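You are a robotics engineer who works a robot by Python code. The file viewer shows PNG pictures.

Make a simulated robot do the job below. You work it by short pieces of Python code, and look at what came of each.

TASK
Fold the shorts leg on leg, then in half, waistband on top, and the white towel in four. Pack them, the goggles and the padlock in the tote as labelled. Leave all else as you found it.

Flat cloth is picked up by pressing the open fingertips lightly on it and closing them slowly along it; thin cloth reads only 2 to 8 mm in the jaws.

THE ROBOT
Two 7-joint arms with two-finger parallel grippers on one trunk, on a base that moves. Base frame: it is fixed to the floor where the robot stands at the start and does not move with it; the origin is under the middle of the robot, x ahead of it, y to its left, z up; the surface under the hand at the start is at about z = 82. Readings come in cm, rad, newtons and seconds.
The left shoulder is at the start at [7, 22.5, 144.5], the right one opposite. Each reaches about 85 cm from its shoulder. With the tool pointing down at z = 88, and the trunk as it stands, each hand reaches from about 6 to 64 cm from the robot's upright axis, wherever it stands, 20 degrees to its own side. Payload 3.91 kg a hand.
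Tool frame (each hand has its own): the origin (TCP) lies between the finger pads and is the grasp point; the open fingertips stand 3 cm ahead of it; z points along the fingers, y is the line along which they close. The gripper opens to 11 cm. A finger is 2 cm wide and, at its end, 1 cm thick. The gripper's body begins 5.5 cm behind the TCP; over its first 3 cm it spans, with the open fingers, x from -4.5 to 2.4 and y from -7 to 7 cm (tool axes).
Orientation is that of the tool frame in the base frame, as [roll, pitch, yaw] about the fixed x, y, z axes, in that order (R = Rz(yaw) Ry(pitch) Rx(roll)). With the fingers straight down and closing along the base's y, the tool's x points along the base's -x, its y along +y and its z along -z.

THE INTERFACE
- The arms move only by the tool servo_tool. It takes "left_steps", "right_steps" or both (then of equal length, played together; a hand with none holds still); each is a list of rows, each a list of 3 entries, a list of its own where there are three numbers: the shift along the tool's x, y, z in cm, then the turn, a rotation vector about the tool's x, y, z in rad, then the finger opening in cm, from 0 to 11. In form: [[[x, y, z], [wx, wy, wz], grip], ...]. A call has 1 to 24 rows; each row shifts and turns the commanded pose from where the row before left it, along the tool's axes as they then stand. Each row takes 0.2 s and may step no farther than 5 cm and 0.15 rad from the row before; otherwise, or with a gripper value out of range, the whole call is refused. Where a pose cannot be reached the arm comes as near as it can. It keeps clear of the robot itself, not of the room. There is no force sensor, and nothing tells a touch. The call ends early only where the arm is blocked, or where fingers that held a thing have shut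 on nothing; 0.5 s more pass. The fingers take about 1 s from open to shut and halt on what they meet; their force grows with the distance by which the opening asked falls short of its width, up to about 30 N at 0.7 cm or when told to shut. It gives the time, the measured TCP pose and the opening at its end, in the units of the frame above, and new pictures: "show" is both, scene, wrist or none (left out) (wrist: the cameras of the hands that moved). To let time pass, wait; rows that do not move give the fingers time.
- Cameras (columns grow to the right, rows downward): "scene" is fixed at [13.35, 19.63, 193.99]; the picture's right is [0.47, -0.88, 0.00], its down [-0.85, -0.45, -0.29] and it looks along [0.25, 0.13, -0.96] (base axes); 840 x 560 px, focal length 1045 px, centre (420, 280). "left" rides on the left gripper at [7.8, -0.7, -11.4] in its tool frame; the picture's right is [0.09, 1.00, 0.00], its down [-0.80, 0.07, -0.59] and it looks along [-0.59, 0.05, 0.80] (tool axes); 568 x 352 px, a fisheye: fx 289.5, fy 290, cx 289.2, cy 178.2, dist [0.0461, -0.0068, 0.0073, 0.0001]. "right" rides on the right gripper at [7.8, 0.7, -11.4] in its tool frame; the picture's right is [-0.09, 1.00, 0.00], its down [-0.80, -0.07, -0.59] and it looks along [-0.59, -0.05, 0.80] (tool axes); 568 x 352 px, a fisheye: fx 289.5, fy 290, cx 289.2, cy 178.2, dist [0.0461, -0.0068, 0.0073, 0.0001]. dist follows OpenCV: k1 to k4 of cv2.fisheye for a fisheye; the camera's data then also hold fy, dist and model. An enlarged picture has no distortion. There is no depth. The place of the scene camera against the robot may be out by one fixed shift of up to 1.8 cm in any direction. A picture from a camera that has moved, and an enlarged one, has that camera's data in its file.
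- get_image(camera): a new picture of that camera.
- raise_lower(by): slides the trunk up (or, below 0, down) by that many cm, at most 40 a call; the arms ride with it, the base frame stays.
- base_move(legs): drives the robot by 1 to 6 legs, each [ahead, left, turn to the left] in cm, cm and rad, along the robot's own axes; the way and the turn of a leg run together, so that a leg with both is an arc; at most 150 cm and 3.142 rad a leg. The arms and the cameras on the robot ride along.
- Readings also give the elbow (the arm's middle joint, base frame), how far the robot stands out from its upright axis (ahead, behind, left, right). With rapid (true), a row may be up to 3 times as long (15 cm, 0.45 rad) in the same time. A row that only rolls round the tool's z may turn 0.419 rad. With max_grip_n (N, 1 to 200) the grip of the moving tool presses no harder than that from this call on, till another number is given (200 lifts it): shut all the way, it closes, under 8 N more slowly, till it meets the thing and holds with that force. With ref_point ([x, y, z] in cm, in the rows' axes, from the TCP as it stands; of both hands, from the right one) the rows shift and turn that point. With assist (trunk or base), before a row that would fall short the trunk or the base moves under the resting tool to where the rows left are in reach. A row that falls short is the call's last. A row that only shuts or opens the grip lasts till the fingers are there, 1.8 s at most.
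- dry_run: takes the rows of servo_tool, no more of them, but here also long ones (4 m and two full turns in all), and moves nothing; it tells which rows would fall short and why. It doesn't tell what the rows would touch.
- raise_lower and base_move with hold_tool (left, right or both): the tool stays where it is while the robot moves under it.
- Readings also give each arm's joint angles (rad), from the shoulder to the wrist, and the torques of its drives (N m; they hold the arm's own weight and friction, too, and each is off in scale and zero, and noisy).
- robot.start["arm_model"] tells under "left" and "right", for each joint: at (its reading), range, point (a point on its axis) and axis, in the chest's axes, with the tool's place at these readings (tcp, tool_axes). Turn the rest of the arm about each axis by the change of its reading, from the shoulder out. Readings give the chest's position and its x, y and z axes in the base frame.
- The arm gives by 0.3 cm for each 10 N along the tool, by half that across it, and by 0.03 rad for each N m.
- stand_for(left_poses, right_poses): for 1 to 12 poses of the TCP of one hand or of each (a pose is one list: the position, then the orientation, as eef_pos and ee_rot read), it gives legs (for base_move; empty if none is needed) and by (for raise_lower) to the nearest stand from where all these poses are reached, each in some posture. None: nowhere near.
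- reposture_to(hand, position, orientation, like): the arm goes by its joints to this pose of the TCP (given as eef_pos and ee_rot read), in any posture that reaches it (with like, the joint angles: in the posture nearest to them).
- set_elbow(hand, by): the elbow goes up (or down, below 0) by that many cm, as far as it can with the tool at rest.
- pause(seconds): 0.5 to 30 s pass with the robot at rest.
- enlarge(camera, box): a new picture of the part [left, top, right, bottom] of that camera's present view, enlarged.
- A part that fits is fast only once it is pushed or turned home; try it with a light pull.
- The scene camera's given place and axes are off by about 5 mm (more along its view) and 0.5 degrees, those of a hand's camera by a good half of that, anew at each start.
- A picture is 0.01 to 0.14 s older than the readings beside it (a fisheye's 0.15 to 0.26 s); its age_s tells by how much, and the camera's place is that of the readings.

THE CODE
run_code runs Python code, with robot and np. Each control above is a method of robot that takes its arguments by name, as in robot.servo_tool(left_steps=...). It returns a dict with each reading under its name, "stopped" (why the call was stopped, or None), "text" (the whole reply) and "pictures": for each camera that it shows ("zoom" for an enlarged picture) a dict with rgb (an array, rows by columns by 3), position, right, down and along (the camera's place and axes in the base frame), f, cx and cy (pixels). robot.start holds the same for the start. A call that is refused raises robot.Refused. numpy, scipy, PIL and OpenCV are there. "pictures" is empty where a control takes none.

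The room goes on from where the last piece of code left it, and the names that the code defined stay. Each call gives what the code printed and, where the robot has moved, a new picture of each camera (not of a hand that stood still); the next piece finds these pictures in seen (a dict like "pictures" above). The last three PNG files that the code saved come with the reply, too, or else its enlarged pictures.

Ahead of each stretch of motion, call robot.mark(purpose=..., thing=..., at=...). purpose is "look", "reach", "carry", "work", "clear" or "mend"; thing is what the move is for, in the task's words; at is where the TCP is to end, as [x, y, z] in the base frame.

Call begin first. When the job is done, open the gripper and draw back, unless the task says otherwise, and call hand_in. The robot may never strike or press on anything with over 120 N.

Request:
begin()

```text
The code runs in /workdir/runs/start0.
time: 0.0
left_eef_pos: [34.32, 47.8, 98.71]
left_ee_rot: [-3.14, -0.002, 3.14]
left_gripper_width: 10.99
left_joint angles: [-0.056, 1.368, -0.401, 1.648, -1.126, -0.237, 1.628]
left_joint torques: [6.01, 15.51, 5.42, 1.04, -0.02, 0.03, 0.02]
left_elbow: [8.5, 51.7, 137.6]
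right_eef_pos: [44.21, 3.61, 103.32]
right_ee_rot: [3.142, 0.0, -3.142]
right_gripper_width: 10.99
right_joint angles: [0.232, -0.122, -0.66, 1.546, 0.204, -1.806, 0.469]
right_joint torques: [10.52, -7.47, -0.47, 8.26, -0.07, 0.01, -0.09]
right_elbow: [15.4, -17.6, 116.0]
trunk travel left (down, up): [-94.0, 0.0]
robot x, y, heading: [0.01, -0.12, -0.002]
stands out: [49.0, 26.0, 58.0, 28.0]
chest position: [0.42, 0.36, 144.48]
chest axes: [[1.0, 0.0, -0.0029], [0.0, 1.0, -0.0025], [0.0029, 0.0025, 1.0]]
at 0 s; pictures: scene, right, left
```

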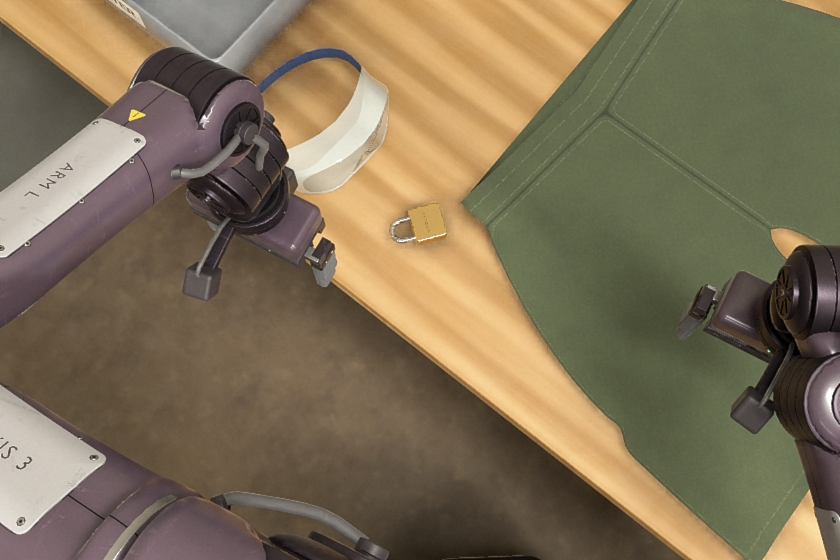

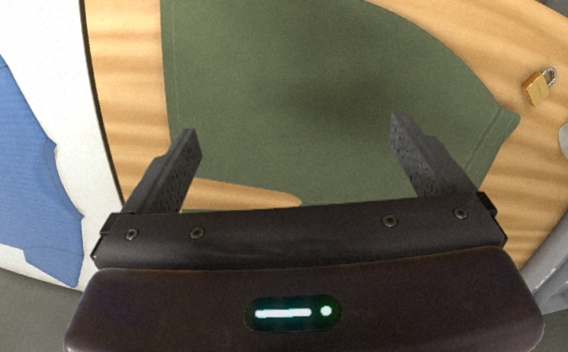

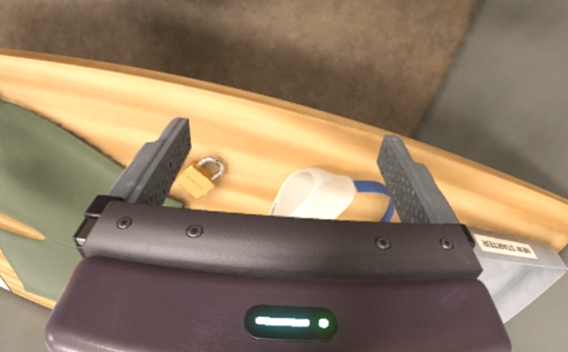

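```python
import json
s=robot.start
for k,v in s.items():
    if k not in('pictures','text'): print(k, v)
for c,p in s['pictures'].items():
    print(c,{k:v for k,v in p.items() if k!='rgb'})
from PIL import Image
for c in ['left','right']:
    Image.fromarray(s['pictures'][c]['rgb']).resize((1420,880),Image.LANCZOS).save(f'{c}0.png')
import os; print(os.getcwd(), os.listdir('.'))
```

```text
stopped None
time 0.0
left_eef_pos [34.32, 47.8, 98.71]
left_ee_rot [-3.14, -0.002, 3.14]
left_gripper_width 10.99
left_joint angles [-0.056, 1.368, -0.401, 1.648, -1.126, -0.237, 1.628]
left_joint torques [6.01, 15.51, 5.42, 1.04, -0.02, 0.03, 0.02]
left_elbow [8.5, 51.7, 137.6]
right_eef_pos [44.21, 3.61, 103.32]
right_ee_rot [3.142, 0.0, -3.142]
right_gripper_width 10.99
right_joint angles [0.232, -0.122, -0.66, 1.546, 0.204, -1.806, 0.469]
right_joint torques [10.52, -7.47, -0.47, 8.26, -0.07, 0.01, -0.09]
right_elbow [15.4, -17.6, 116.0]
trunk travel left (down, up) [-94.0, 0.0]
robot x, y, heading [0.01, -0.12, -0.002]
stands out [49.0, 26.0, 58.0, 28.0]
chest position [0.42, 0.36, 144.48]
chest axes [[1.0, 0.0, -0.0029], [0.0, 1.0, -0.0025], [0.0029, 0.0025, 1.0]]
arm_model {'left': {'at': [-0.05637, 1.36764, -0.40125, 1.64742, -1.12591, -0.23736, 1.62839], 'range': [[-1.15192, 2.96706], [-0.40143, 2.56563], [-2.56563, 2.56563], [0.03491, 2.51327], [-1.46608, 1.46608], [-2.00713, 2.00713], [-3.00197, 3.00197]], 'point': [[6.58, 15.14, 0.08], [6.58, 22.14, 0.09], [6.49, 30.96, -1.7], [8.06, 51.38, -6.74], [33.74, 48.98, -19.03], [33.67, 47.25, -26.33], [33.69, 47.27, -31.83]], 'axis': [[0.0, -1.0, -0.0025], [0.9986, 0.0001, -0.0535], [0.0108, -0.9799, 0.199], [-0.4382, -0.1835, -0.8799], [-0.058, -0.9711, 0.2315], [-0.9983, 0.0586, -0.0042], [-0.0044, -0.0035, 1.0]], 'slides':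 [False, False, False, False, False, False, False], 'tcp': [33.75, 47.31, -45.32], 'tool_axes': [[-1.0, 0.0011, -0.0044], [0.0011, 1.0, 0.0035], [0.0044, 0.0035, -1.0]]}, 'right': {'at': [0.23283, -0.12252, -0.65991, 1.54654, 0.20351, -1.80624, 0.46984], 'range': [[-1.15192, 2.96706], [-0.40143, 2.56563], [-2.56563, 2.56563], [0.03491, 2.51327], [-1.46608, 1.46608], [-2.00713, 2.00713], [-3.00197, 3.00197]], 'point': [[6.58, -15.86, 0.0], [6.58, -22.86, -0.02], [8.67, -21.74, -8.7], [15.04, -17.91, -28.44], [37.02, -0.28, -23.67], [43.51, 3.01, -21.87], [43.54, 3.04, -27.37]], 'axis': [[0.0, -1.0, -0.0025], [-0.9723, 0.0006, -0.2336], [0.2318, 0.1245, -0.9648], [0.6187, -0.7842, 0.0474], [0.2136, 0.1098, -0.9707], [0.4531, -0.8915, -0.0011], [0.0058, 0.0042, -1.0]], 'slides': [False, False, False, False, False, False, False], 'tcp': [43.62, 3.09, -40.87], 'tool_axes': [[-1.0, -0.0003, -0.0058], [-0.0003, 1.0, 0.0042], [0.0058, 0.0042, -1.0]]}}
scene {'position': array([ 13.35,  19.63, 193.99]), 'right': array([ 0.4689, -0.8833,  0.    ]), 'down': array([-0.8463, -0.4493, -0.2863]), 'along': array([ 0.2529,  0.1342, -0.9581]), 'f': 1045.0, 'cx': 420.0, 'cy': 280.0, 'age_s': 0.03}
right {'position': array([ 36.54,   4.26, 114.66]), 'right': array([ 0.0878,  0.9961, -0.0025]), 'down': array([ 0.8014, -0.0691,  0.5942]), 'along': array([ 0.5916, -0.0541, -0.8043]), 'f': 289.5, 'cx': 289.2, 'cy': 178.2, 'fy': 290.0, 'dist': array([ 0.0461, -0.0068,  0.0073,  0.0001]), 'model': 'fisheye', 'age_s': 0.187}
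left {'position': array([ 26.52,  47.11, 110.  ]), 'right': array([-0.0869,  0.9962, -0.0027]), 'down': array([0.8023, 0.0716, 0.5927]), 'along': array([ 0.5906,  0.0493, -0.8055]), 'f': 289.5, 'cx': 289.2, 'cy': 178.2, 'fy': 290.0, 'dist': array([ 0.0461, -0.0068,  0.0073,  0.0001]), 'model': 'fisheye', 'age_s': 0.196}
/workdir/runs/start0 ['now.json', '.link', 'left0.png', '.new', '.mark', '.shown', 'right0.png', 'printed.txt', 'pics']
at 0 s; pictures: left0.png, right0.png
```

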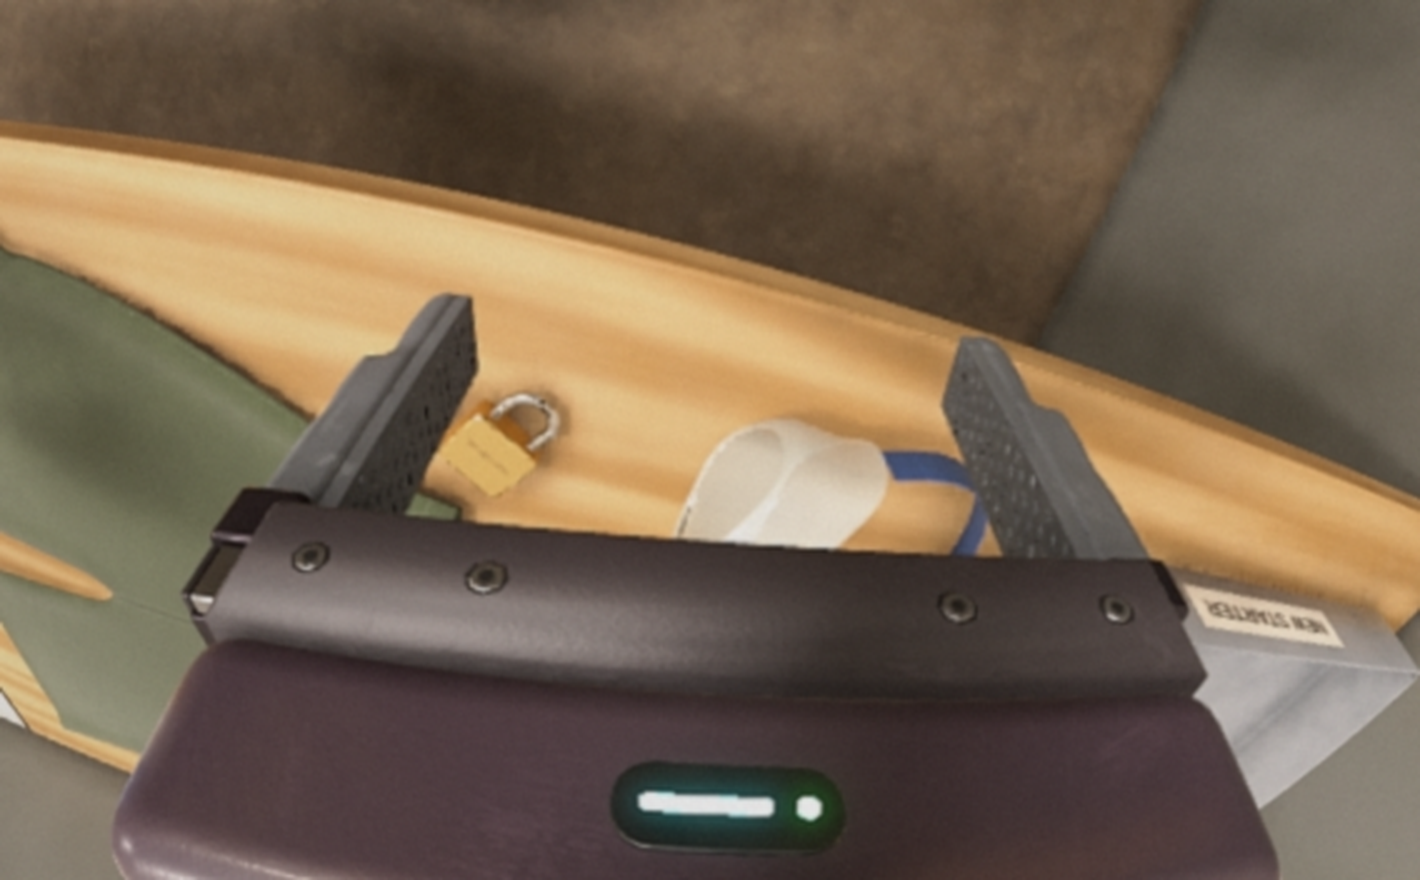

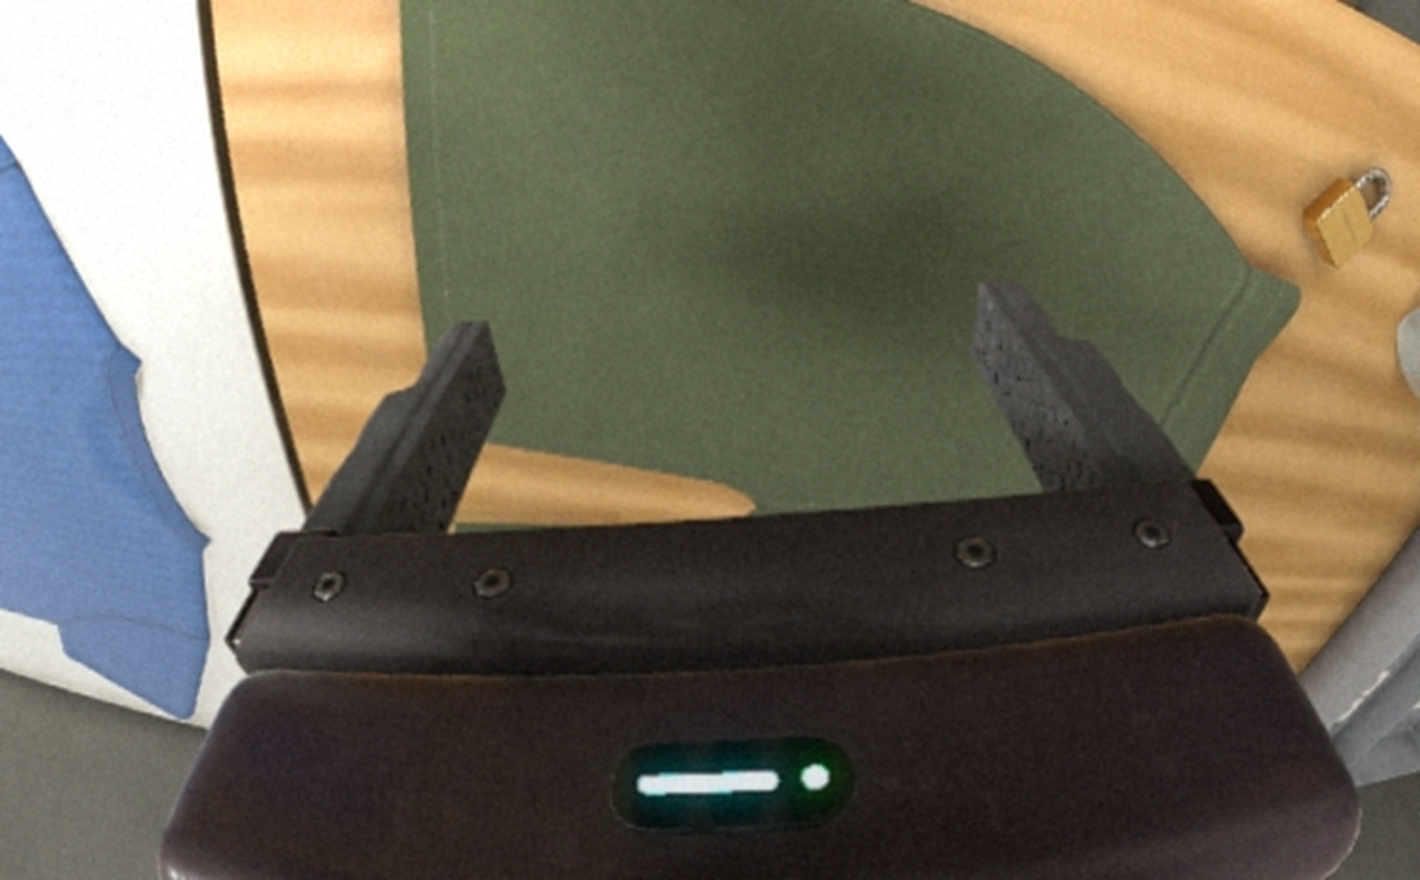

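```python
import cv2
from PIL import Image, ImageDraw
from scipy.spatial.transform import Rotation as Rot
def proj(p,P):
    P=np.asarray(P,float); d=P-p['position']
    x=d@p['right']; y=d@p['down']; z=d@p['along']
    if p.get('model')=='fisheye':
        r=np.hypot(x,y); th=np.arctan2(r,z); k=p['dist']
        td=th*(1+k[0]*th**2+k[1]*th**4+k[2]*th**6+k[3]*th**8)
        s=td/np.maximum(r,1e-9)
        u=p['cx']+p['f']*x*s; v=p['cy']+p['fy']*y*s
        bad=th>1.45
    else:
        u=p['cx']+p['f']*x/z; v=p['cy']+p.get('fy',p['f'])*y/z; bad=z<=0
    u=np.where(bad,-1e4,u); v=np.where(bad,-1e4,v)
    return np.stack([u,v],-1)
def ray(p,u,v):
    x=(u-p['cx'])/p['f']; y=(v-p['cy'])/p.get('fy',p['f'])
    if p.get('model')=='fisheye':
        td=np.hypot(x,y); th=td; k=p['dist']
        for _ in range(20):
            f=th*(1+k[0]*th**2+k[1]*th**4+k[2]*th**6+k[3]*th**8)-td
            th-=f/(1+3*k[0]*th**2+5*k[1]*th**4+7*k[2]*th**6+9*k[3]*th**8)
        s=np.sin(th)/max(td,1e-9); d=x*s*p['right']+y*s*p['down']+np.cos(th)*p['along']
    else: d=x*p['right']+y*p['down']+p['along']
    return d/np.linalg.norm(d)
def hit(p,u,v,z=82):
    d=ray(p,u,v); return p['position']+d*(z-p['position'][2])/d[2]
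def tri(obs):
    A=np.zeros((3,3));b=np.zeros(3)
    for p,u,v in obs:
        d=ray(p,u,v);M=np.eye(3)-np.outer(d,d);A+=M;b+=M@p['position']
    X=np.linalg.solve(A,b)
    return X,[float(np.linalg.norm(np.cross(X-p['position'],ray(p,u,v)))) for p,u,v in obs]
def ortho(p,xr,yr,z=82,s=8,grid=10,fn=None,marks=()):
    # up = +x, left=+y
    xs=np.arange(xr[1],xr[0],-1/s); ys=np.arange(yr[1],yr[0],-1/s)
    X,Y=np.meshgrid(xs,ys,indexing='ij')
    uv=proj(p,np.stack([X,Y,np.full_like(X,z)],-1)).astype(np.float32)
    im=cv2.remap(p['rgb'],uv[...,0],uv[...,1],cv2.INTER_CUBIC)
    if grid:
        ov=im.copy()
        for x in range(int(np.ceil(xr[0]/grid)*grid),int(xr[1])+1,grid):
            r=int(round((xr[1]-x)*s)); cv2.line(ov,(0,r),(im.shape[1],r),(0,255,255),1)
        for y in range(int(np.ceil(yr[0]/grid)*grid),int(yr[1])+1,grid):
            c=int(round((yr[1]-y)*s)); cv2.line(ov,(c,0),(c,im.shape[0]),(0,255,255),1)
        im=cv2.addWeighted(im,.7,ov,.3,0)
        for x in range(int(np.ceil(xr[0]/grid)*grid),int(xr[1])+1,grid):
            r=int(round((xr[1]-x)*s)); cv2.putText(im,str(x),(2,r-2),0,.45,(255,0,0),1)
        for y in range(int(np.ceil(yr[0]/grid)*grid),int(yr[1])+1,grid):
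            c=int(round((yr[1]-y)*s)); cv2.putText(im,str(y),(c+2,12),0,.45,(255,0,0),1)
    for m in marks:
        cv2.drawMarker(im,(int(round((yr[1]-m[1])*s)),int(round((xr[1]-m[0])*s))),(255,0,255),cv2.MARKER_CROSS,12,1)
    if fn: Image.fromarray(im).save(fn)
    return im
P0=robot.start['pictures']
ortho(P0['scene'],(0,100),(-30,90),fn='o_s.png')
ortho(P0['right'],(0,120),(-80,80),s=7,fn='o_r.png')
ortho(P0['left'],(0,120),(-30,130),s=7,fn='o_l.png');
```

```text
at 0 s; pictures: o_s.png, o_r.png, o_l.png
```

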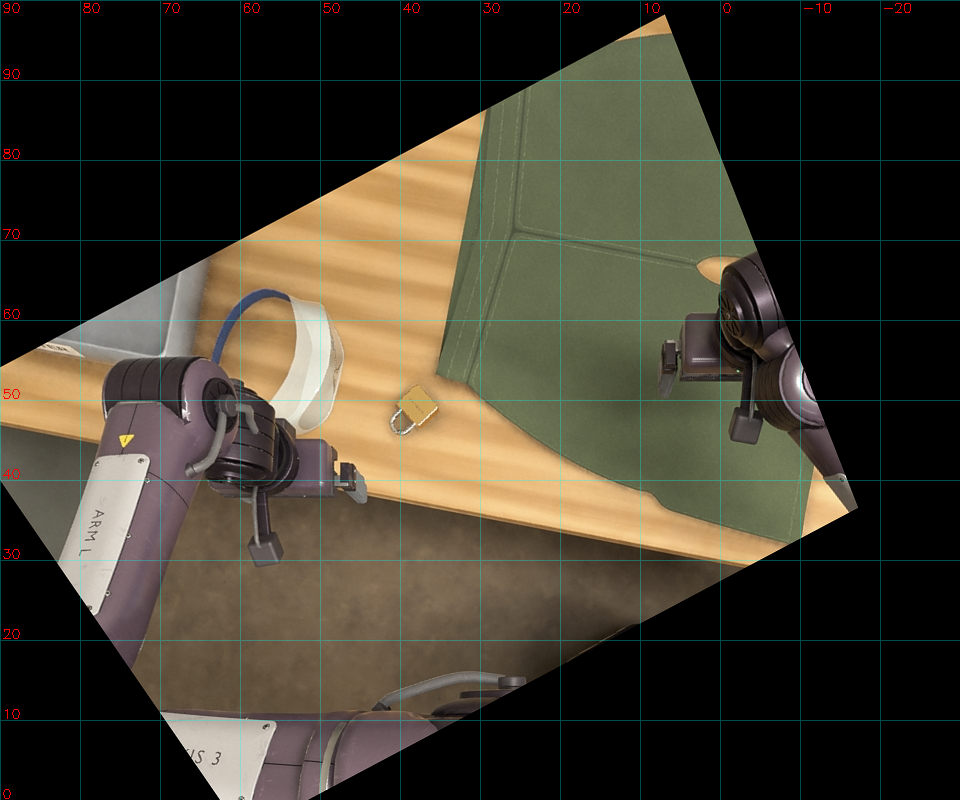

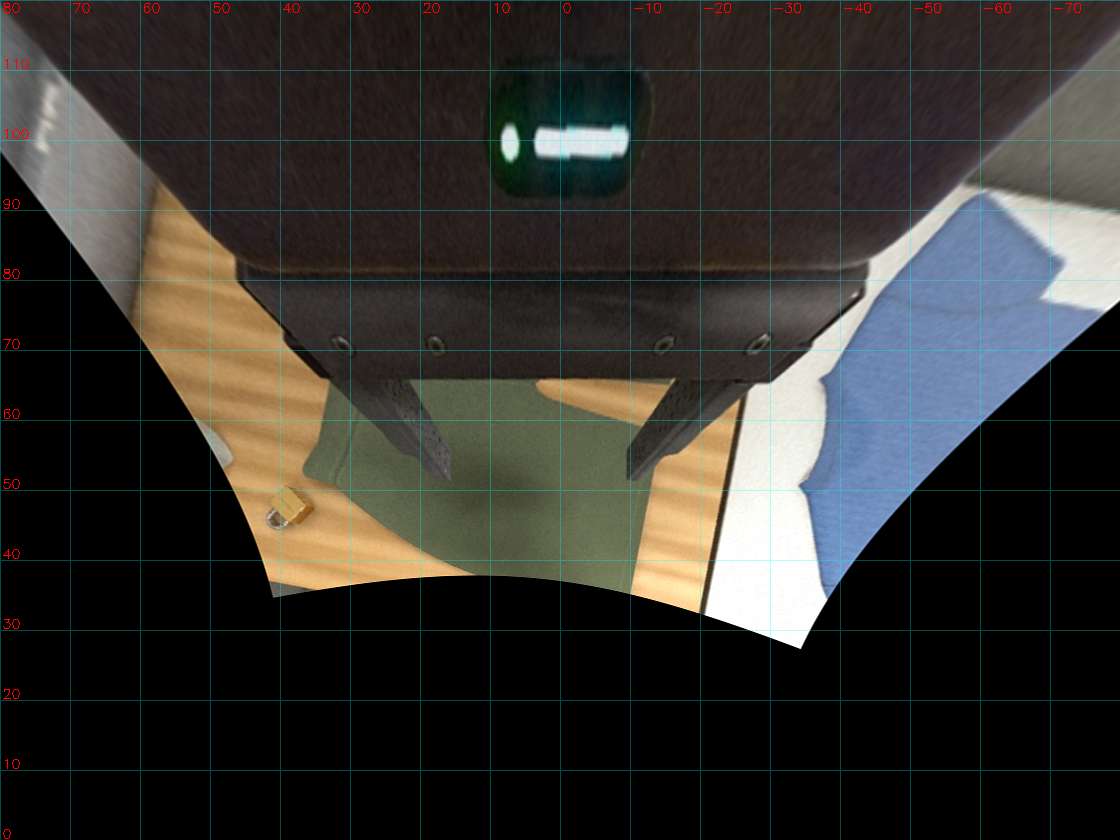

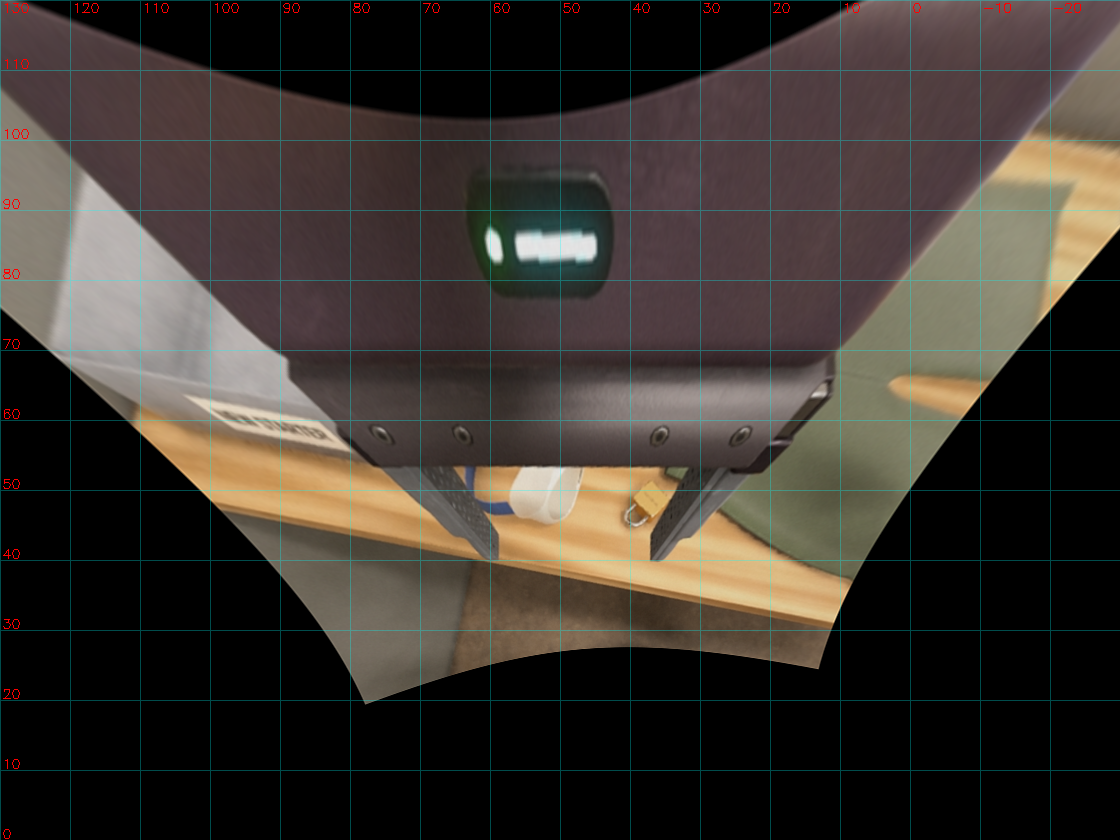

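```python
r1=robot.enlarge(camera='right',box=[0,0,150,352])
r2=robot.enlarge(camera='left',box=[440,180,568,352])
r3=robot.enlarge(camera='scene',box=[80,0,400,200])
print(r1.keys()); print({k:v for k,v in r1['pictures']['zoom'].items() if k!='rgb'}, r1['pictures']['zoom']['rgb'].shape)
```

```text
dict_keys(['stopped', 'text', '0.95 times; it has an f, cx and cy of its own', 'pictures'])
{'position': array([ 36.54,   4.26, 114.66]), 'right': array([ 0.0878,  0.9961, -0.0025]), 'down': array([ 0.8014, -0.0691,  0.5942]), 'along': array([ 0.5916, -0.0541, -0.8043]), 'f': 276.1, 'cx': 589.8, 'cy': 288.7, 'age_s': 0.187} (568, 568, 3)
at 0 s; pictures: 002_zoom.png, 003_zoom.png, 004_zoom.png
```

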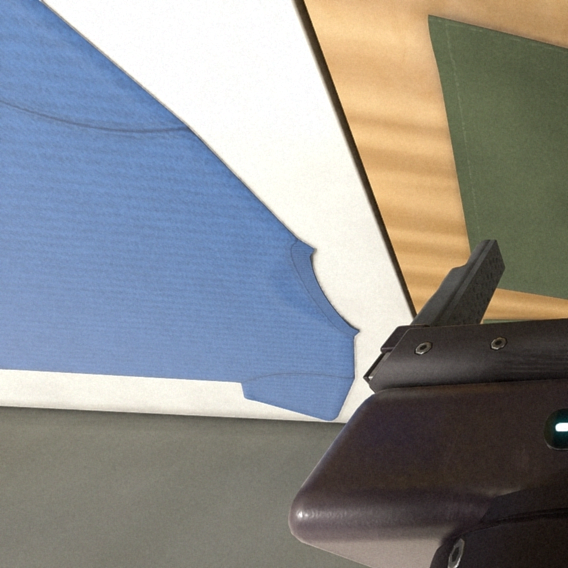

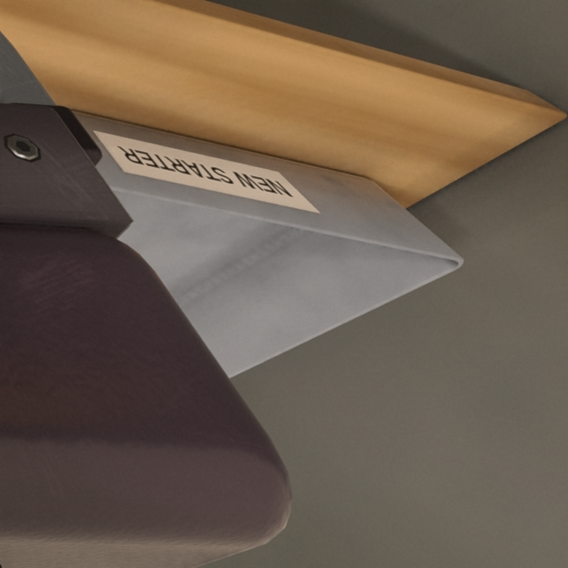

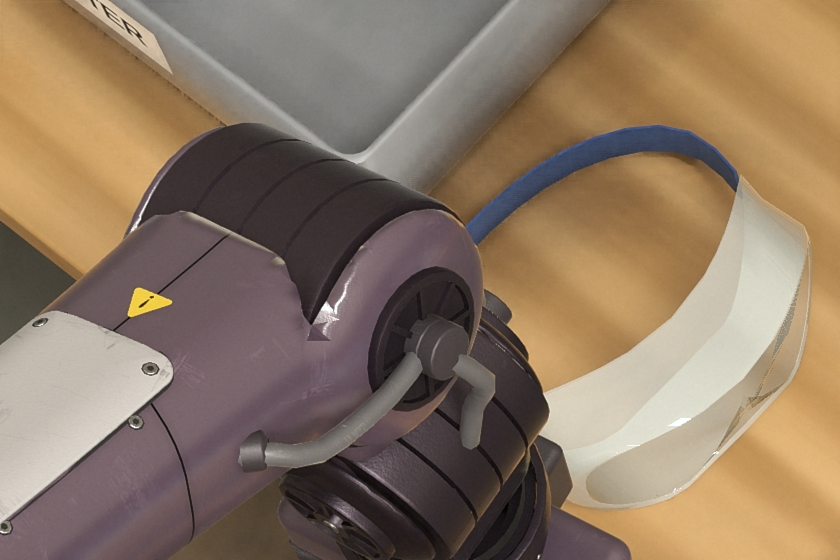

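```python
from scipy.spatial.transform import Slerp
RD=np.diag([-1.,1,-1])
def Rz(a): return Rot.from_euler('z',a,degrees=True).as_matrix()
def Ry(a): return Rot.from_euler('y',a,degrees=True).as_matrix()
def Rx(a): return Rot.from_euler('x',a,degrees=True).as_matrix()
def ori(yaw=0,tilt=0,side=0,spin=0): return Rz(yaw)@Ry(-tilt)@Rx(side)@Rz(spin)@RD
def eul(R): return Rot.from_matrix(R).as_euler('xyz').tolist()
S=dict(robot.start); G={'left':11.,'right':11.}
def upd(r):
    for k,v in r.items():
        if k not in('pictures','text'): S[k]=v
    return r
def pose(h): return np.array(S[h+'_eef_pos'],float),Rot.from_euler('xyz',S[h+'_ee_rot']).as_matrix()
def rows_from(h,traj,start=None):
    p,R=start or pose(h); out=[]
    for q,Q,g in traj:
        out.append([(R.T@(q-p)).tolist(),Rot.from_matrix(R.T@Q).as_rotvec().tolist(),float(np.clip(g,0,11))]); p,R=q,Q
    return out
def seg(a,b,n,ease=True):
    # a,b=(p,R,g)
    w=Rot.from_matrix(a[1].T@b[1]).as_rotvec(); out=[]
    for i in range(1,n+1):
        t=i/n
        if ease: t=0.5*t+0.5*(t*t*(3-2*t))
        out.append((a[0]+(np.asarray(b[0],float)-a[0])*t,a[1]@Rot.from_rotvec(w*t).as_matrix(),a[2]+(b[2]-a[2])*t))
    return out
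def cur(h): return (*pose(h),G[h])
def nneed(a,b,v=4.8,w=.145):
    return int(max(1,np.ceil(1.25*max(np.linalg.norm(np.asarray(b[0])-a[0])/v,Rot.from_matrix(a[1].T@b[1]).magnitude()/w))))
def brief(r=None):
    print('t',S['time'],'stopped',S.get('stopped'),'base',S['robot x, y, heading'],'trunk',S['trunk travel left (down, up)'],'out',S['stands out'])
    for h in('left','right'): print(h,S[h+'_eef_pos'],S[h+'_ee_rot'],'w',S[h+'_gripper_width'],'q',S[h+'_joint angles'],'elb',S[h+'_elbow'])
def kwrows(L,Rr):
    kw={}
    if L: kw['left_steps']=rows_from('left',L)
    if Rr: kw['right_steps']=rows_from('right',Rr)
    return kw
def dry(L=None,Rr=None):
    r=robot.dry_run(**kwrows(L,Rr)); print(r['text']); return r
def run(L=None,Rr=None,show='none',**k):
    kw=kwrows(L,Rr)
    if show!='none': kw['show']=show
    r=upd(robot.servo_tool(**kw,**k))
    if L: G['left']=L[-1][2]
    if Rr: G['right']=Rr[-1][2]
    brief(); return r
a=(np.array([42,62,122.]),ori(20,15),11); b=(np.array([36,-35,122.]),ori(-70,35),11)
n=max(nneed(cur('left'),a),nneed(cur('right'),b)); print(n)
L=seg(cur('left'),a,n); Rr=seg(cur('right'),b,n)
dry(L,Rr);
```

```text
12
right hand would fall short: row 6, 7, 8, 9, 10 (row 6: joint 6 at its end (1 is at the shoulder); short by 1.1 cm and 0.035 rad; another posture of the arm reaches the last pose; with assist the robot looks for a place from which the rows are in reach)
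at 0 s; pictures: scene
```

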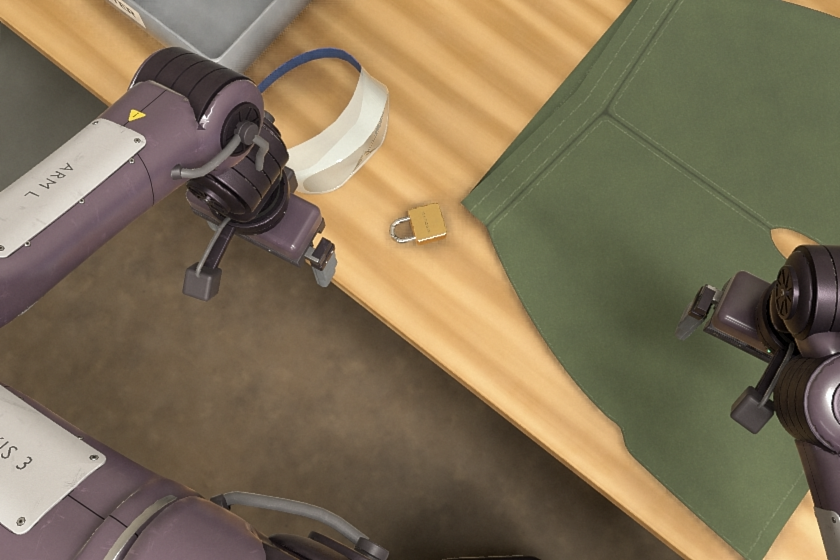

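```python
from scipy.optimize import least_squares
AM=robot.start['arm_model']
def fk(h,q,chest=None):
    m=AM[h]; R=np.eye(3); t=np.zeros(3); pts=[]
    for i in range(7):
        a=np.array(m['axis'][i]); a/=np.linalg.norm(a); p=np.array(m['point'][i])
        pts.append(R@p+t)
        Ri=Rot.from_rotvec(a*(q[i]-m['at'][i])).as_matrix()
        t=t+R@(p-Ri@p); R=R@Ri
    P=R@np.array(m['tcp'])+t; Q=R@np.array(m['tool_axes']).T
    c,C=chest or (np.array(S['chest position']),np.array(S['chest axes']).T)
    return c+C@P,C@Q,[c+C@x for x in pts]
def ik(h,p,R,q0,chest=None,wq=.3,mid=0.0):
    rg=np.array(AM[h]['range']); q0=np.clip(np.array(q0,float),rg[:,0]+.021,rg[:,1]-.021)
    def f(q):
        P,Q,_=fk(h,q,chest)
        return np.r_[(P-p)*3,Rot.from_matrix(Q@R.T).as_rotvec()*90,(q-q0)*wq,mid*((q-rg.mean(1))/(rg[:,1]-rg[:,0])*2)**3]
    r=least_squares(f,q0,bounds=(rg[:,0]+.02,rg[:,1]-.02),max_nfev=60)
    P,Q,pts=fk(h,r.x,chest)
    return r.x,np.linalg.norm(P-p),Rot.from_matrix(Q@R.T).magnitude(),pts
for h in('left','right'):
    P,Q,pts=fk(h,S[h+'_joint angles']); print(P,eul(Q),np.round(pts,1))
for pos,o in [([36,-35,122.],ori(-70,45)),([40,-35,118.],ori(-60,50)),([42,-30,115.],ori(-60,45)),([45,-30,118.],ori(-45,50)),([40,-40,115.],ori(-70,45))]:
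    b=(np.array(pos),o,11); n=nneed(cur('right'),b); print(pos,n); dry(None,seg(cur('right'),b,n))
```

```text
[34.06511517 47.54441476 98.97336874] [3.140839206784792, 0.0021148033807845135, 3.139601714040801] [[  7.   15.5 144.5]
 [  7.   22.5 144.5]
 [  6.9  31.3 142.7]
 [  8.5  51.7 137.6]
 [ 34.1  49.3 125.3]
 [ 34.   47.5 118. ]
 [ 34.   47.5 112.5]]
[ 43.88865469   3.32077921 103.4128687 ] [3.1405432868257783, 0.0018197821060632613, -3.1409871760127333] [[  7.  -15.5 144.5]
 [  7.  -22.5 144.5]
 [  9.1 -21.4 135.8]
 [ 15.4 -17.6 116. ]
 [ 37.4   0.  120.7]
 [ 43.9   3.3 122.4]
 [ 43.9   3.3 116.9]]
[36, -35, 122.0] 13
right hand would fall short: row 7, 8, 9, 10 (row 7: joint 6 at its end (1 is at the shoulder); short by 2.1 cm and 0.07 rad; no clear posture reaches the last pose from here; it does with the base 0.0 cm ahead and 10.0 to the left; it does with the tool turned by [0.122, 0.192, -0.122] rad about the base axes; with assist the robot looks for a place from which the rows are in reach)
[40, -35, 118.0] 12
every row is in reach
[42, -30, 115.0] 12
every row is in reach
[45, -30, 118.0] 10
every row is in reach
[40, -40, 115.0] 13
every row is in reach
at 0 s; pictures: scene
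```

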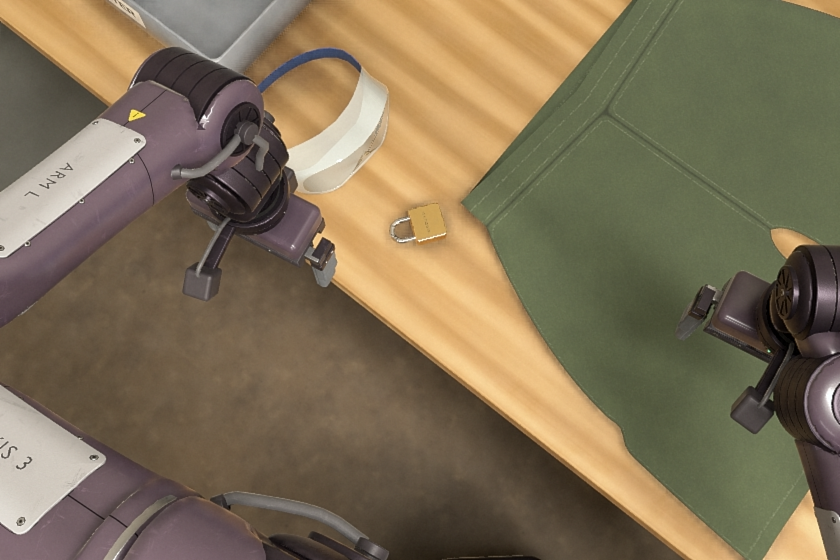

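```python
a=(np.array([46,58,120.]),ori(20,28),11); b=(np.array([42,-32,118.]),ori(-60,45),11)
n=max(nneed(cur('left'),a),nneed(cur('right'),b))
L=seg(cur('left'),a,n); Rr=seg(cur('right'),b,n)
d=dry(L,Rr)
if 'every row' in d['text'] and 'short' not in d['text']:
    robot.mark(purpose='look',thing='white towel and the label of the tote',at=b[0].tolist())
    r=run(L,Rr)
```

```text
every row is in reach
t 3.7 stopped None base [0.01, -0.12, -0.002] trunk [-94.0, 0.0] out [50.0, 26.0, 65.0, 56.0]
left [45.79, 57.84, 120.15] [3.136, 0.485, -2.794] w 10.99 q [0.126, 1.939, -0.515, 1.747, -0.705, 0.051, 2.117] elb [7.5, 50.8, 154.6]
right [41.91, -32.18, 118.0] [3.136, 0.787, 2.093] w 10.99 q [0.234, 1.056, -0.737, 2.304, 0.429, -1.936, 1.431] elb [12.1, -47.9, 129.4]
at 4 s; pictures: scene, right, left
```

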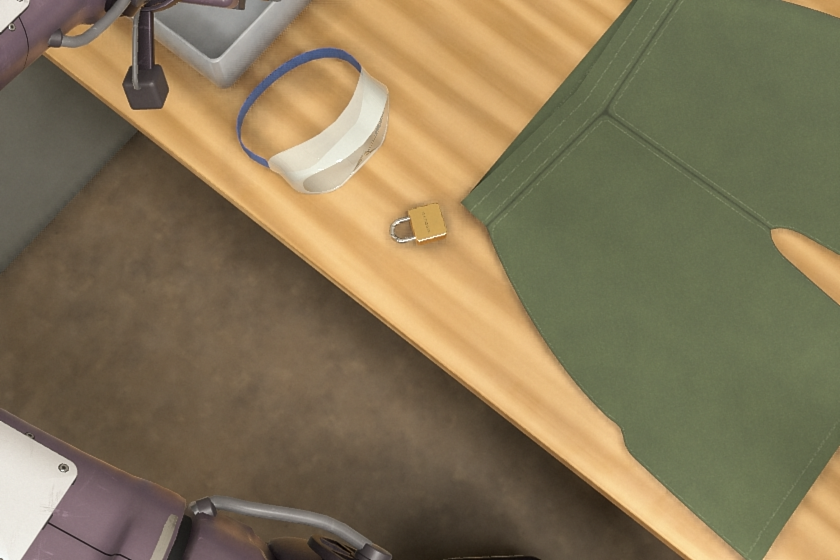

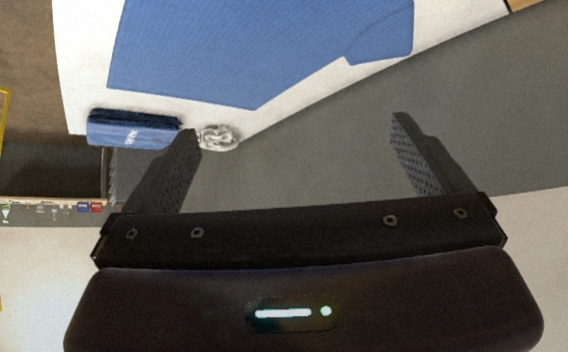

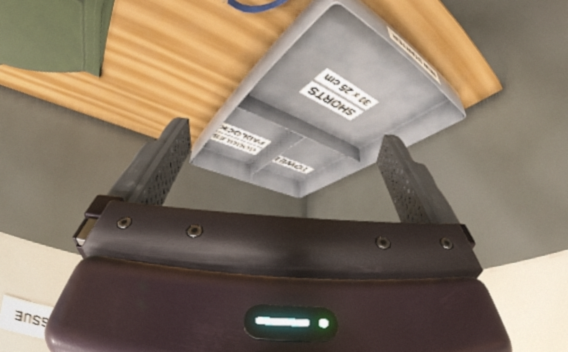

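```python
P1=dict(seen)
def zoom(cam,box,fn=None,flip=True,scale=1.6):
    z=robot.enlarge(camera=cam,box=box)['pictures']['zoom']
    if fn:
        im=Image.fromarray(z['rgb'])
        if flip and cam!='scene': im=im.rotate(180)
        im.resize((int(im.width*scale),int(im.height*scale)),Image.LANCZOS).save(fn)
    return z
z1=zoom('left',[190,0,470,210],'z1.png')
z2=zoom('left',[195,95,325,200],'z2.png')
z3=zoom('right',[0,70,260,250],'z3.png')
```

```text
at 4 s; pictures: z1.png, z2.png, z3.png
```

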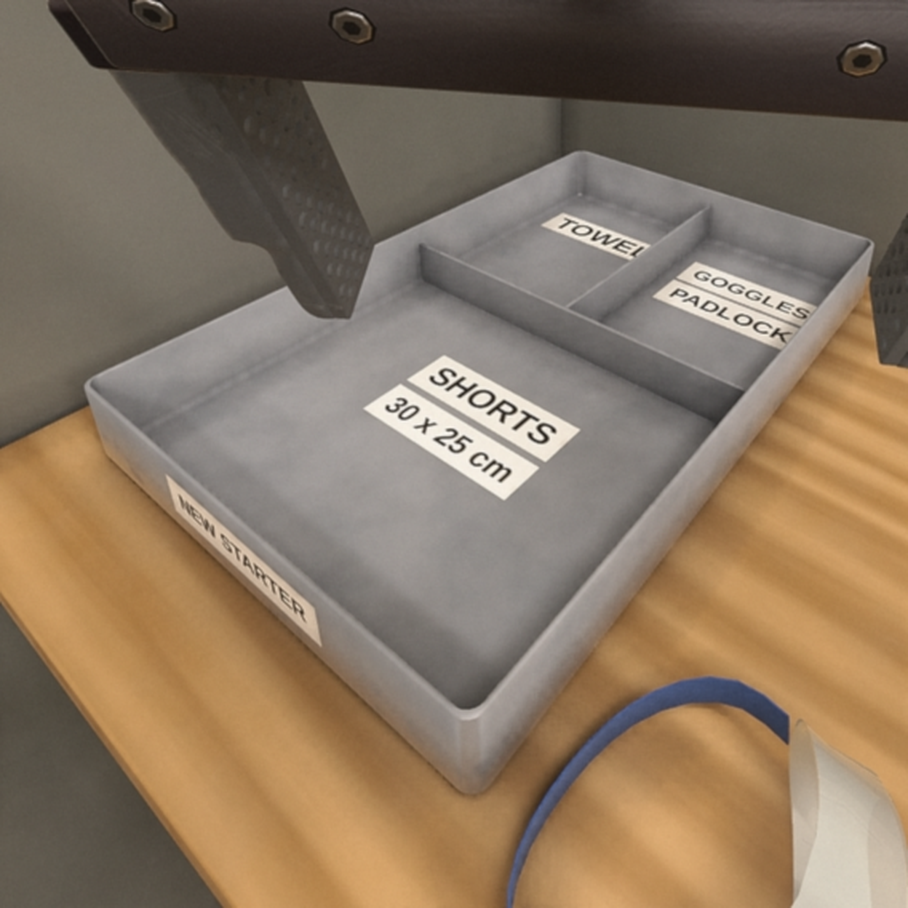

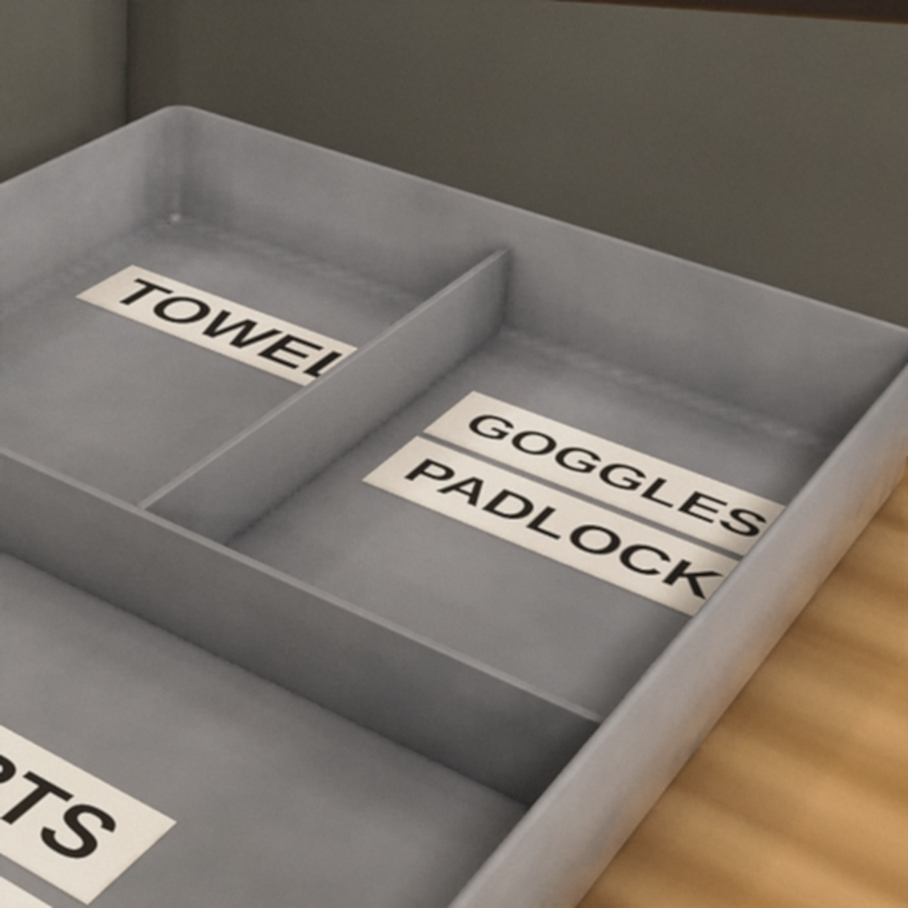

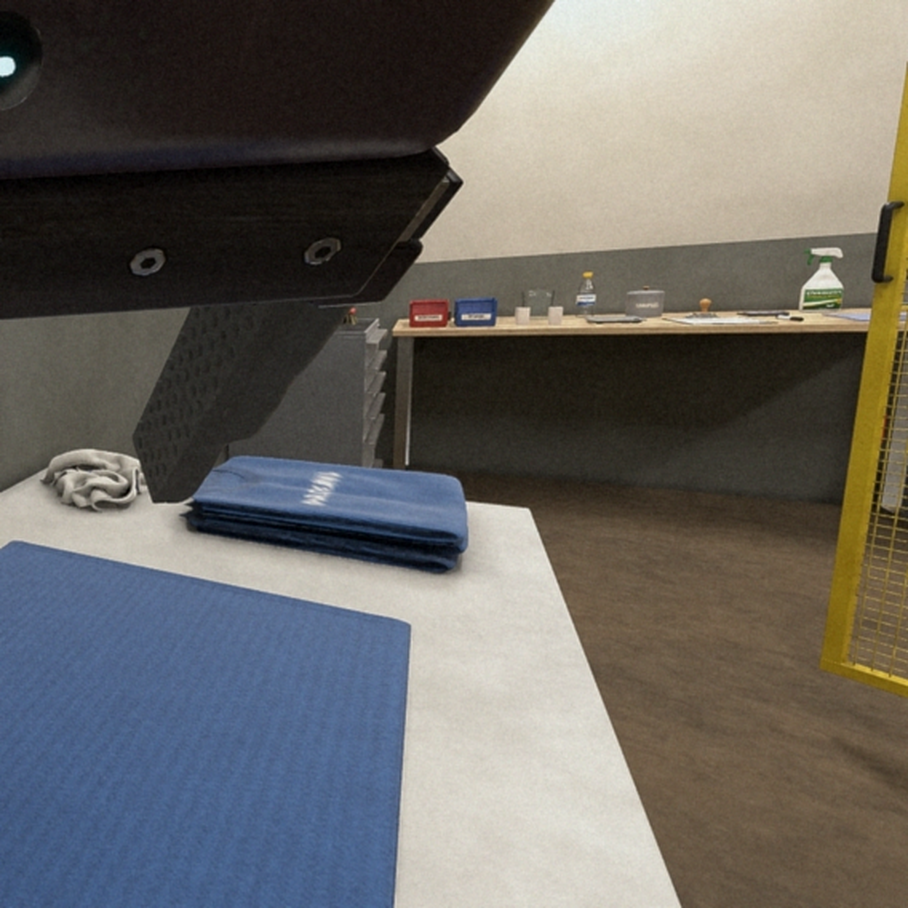

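```python
z4=zoom('right',[175,105,265,170],'z4.png')
ortho(P1['right'],(-30,130),(-200,0),s=5,fn='o_r.png')
ortho(P1['left'],(30,140),(-30,140),s=6,fn='o_l.png');
```

```text
at 4 s; pictures: z4.png, o_r.png, o_l.png
```

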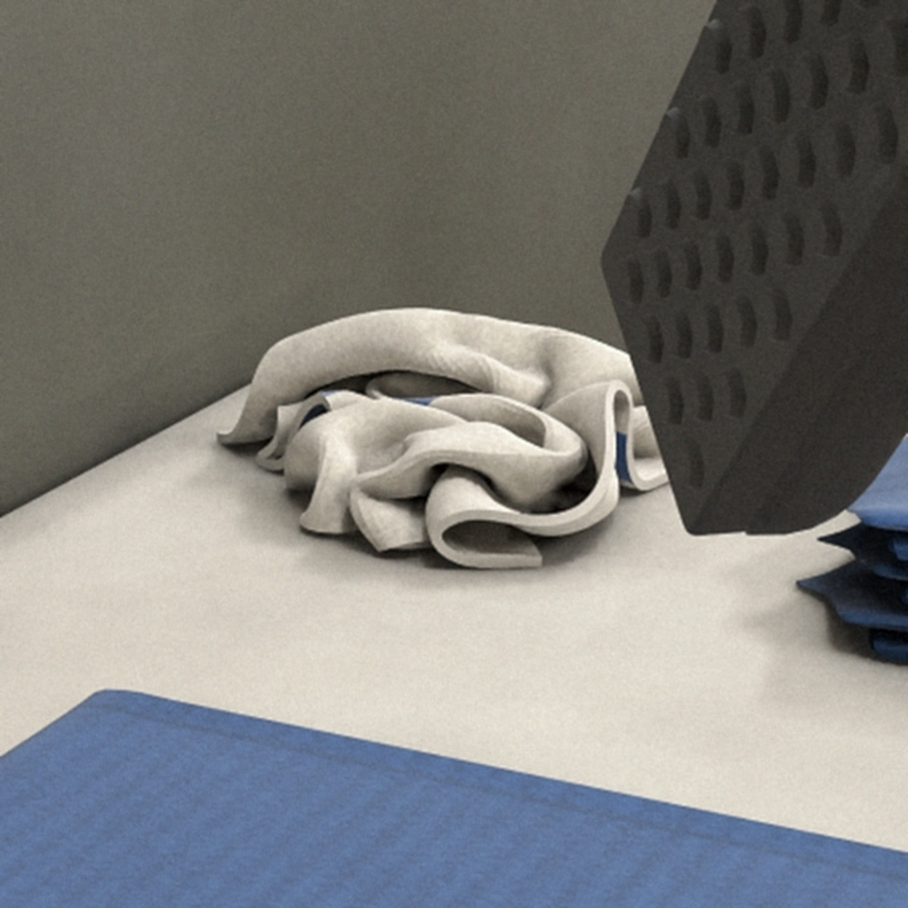

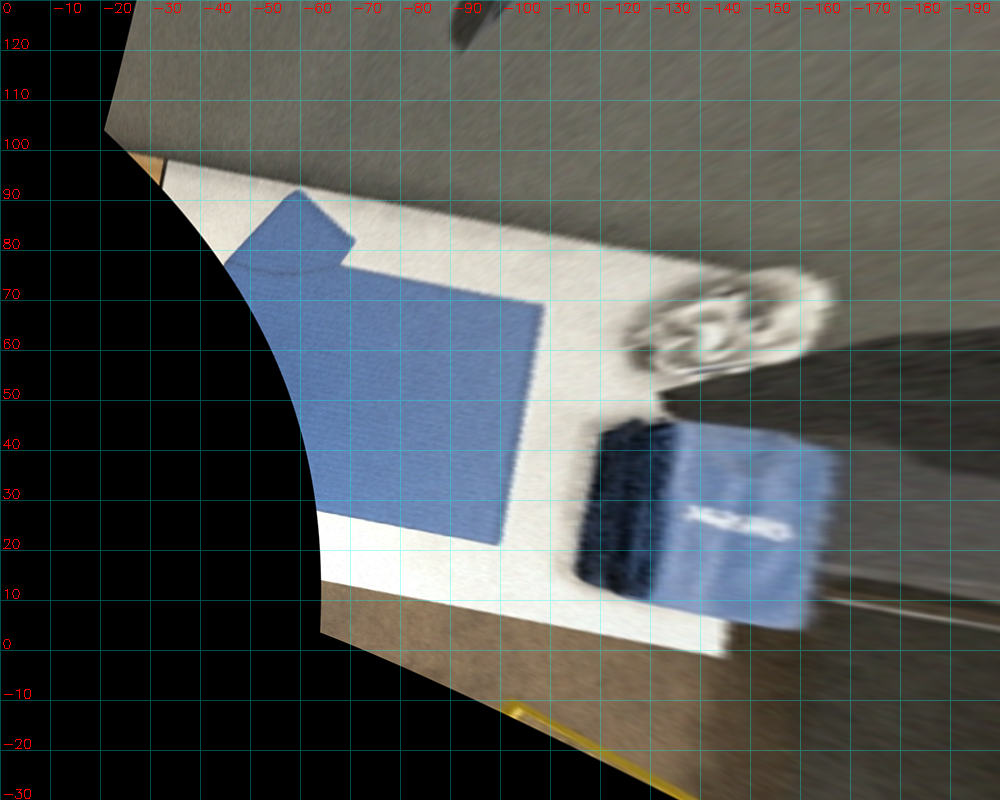

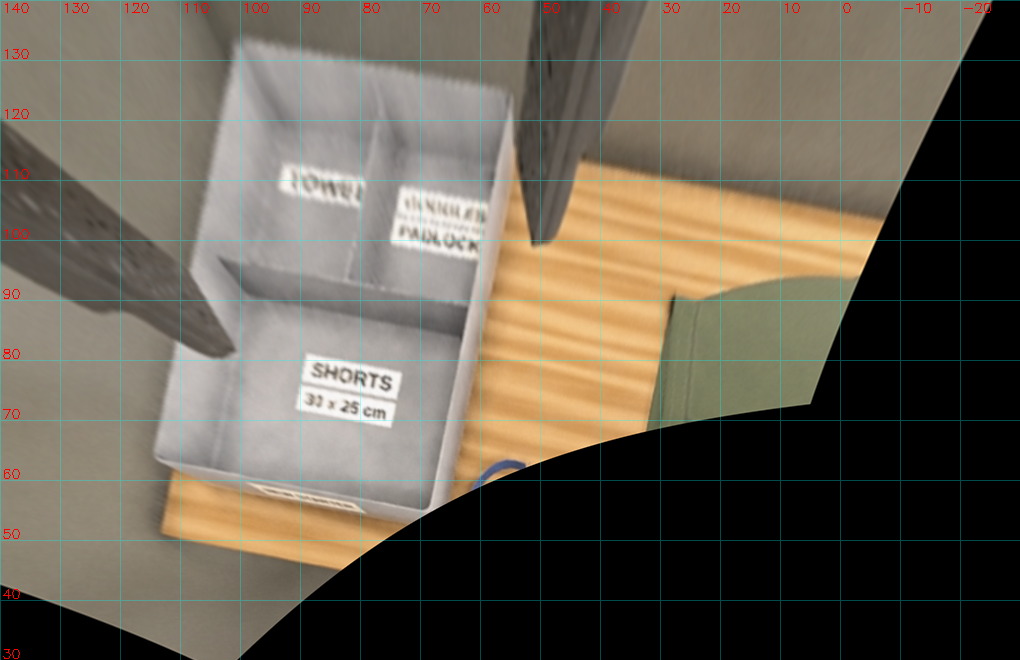

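```python
z5=zoom('left',[0,0,200,352],'z5.png')
z6=zoom('left',[400,0,568,352],'z6.png')
z7=zoom('right',[380,0,568,352],'z7.png')
```

```text
at 4 s; pictures: z5.png, z6.png, z7.png
```

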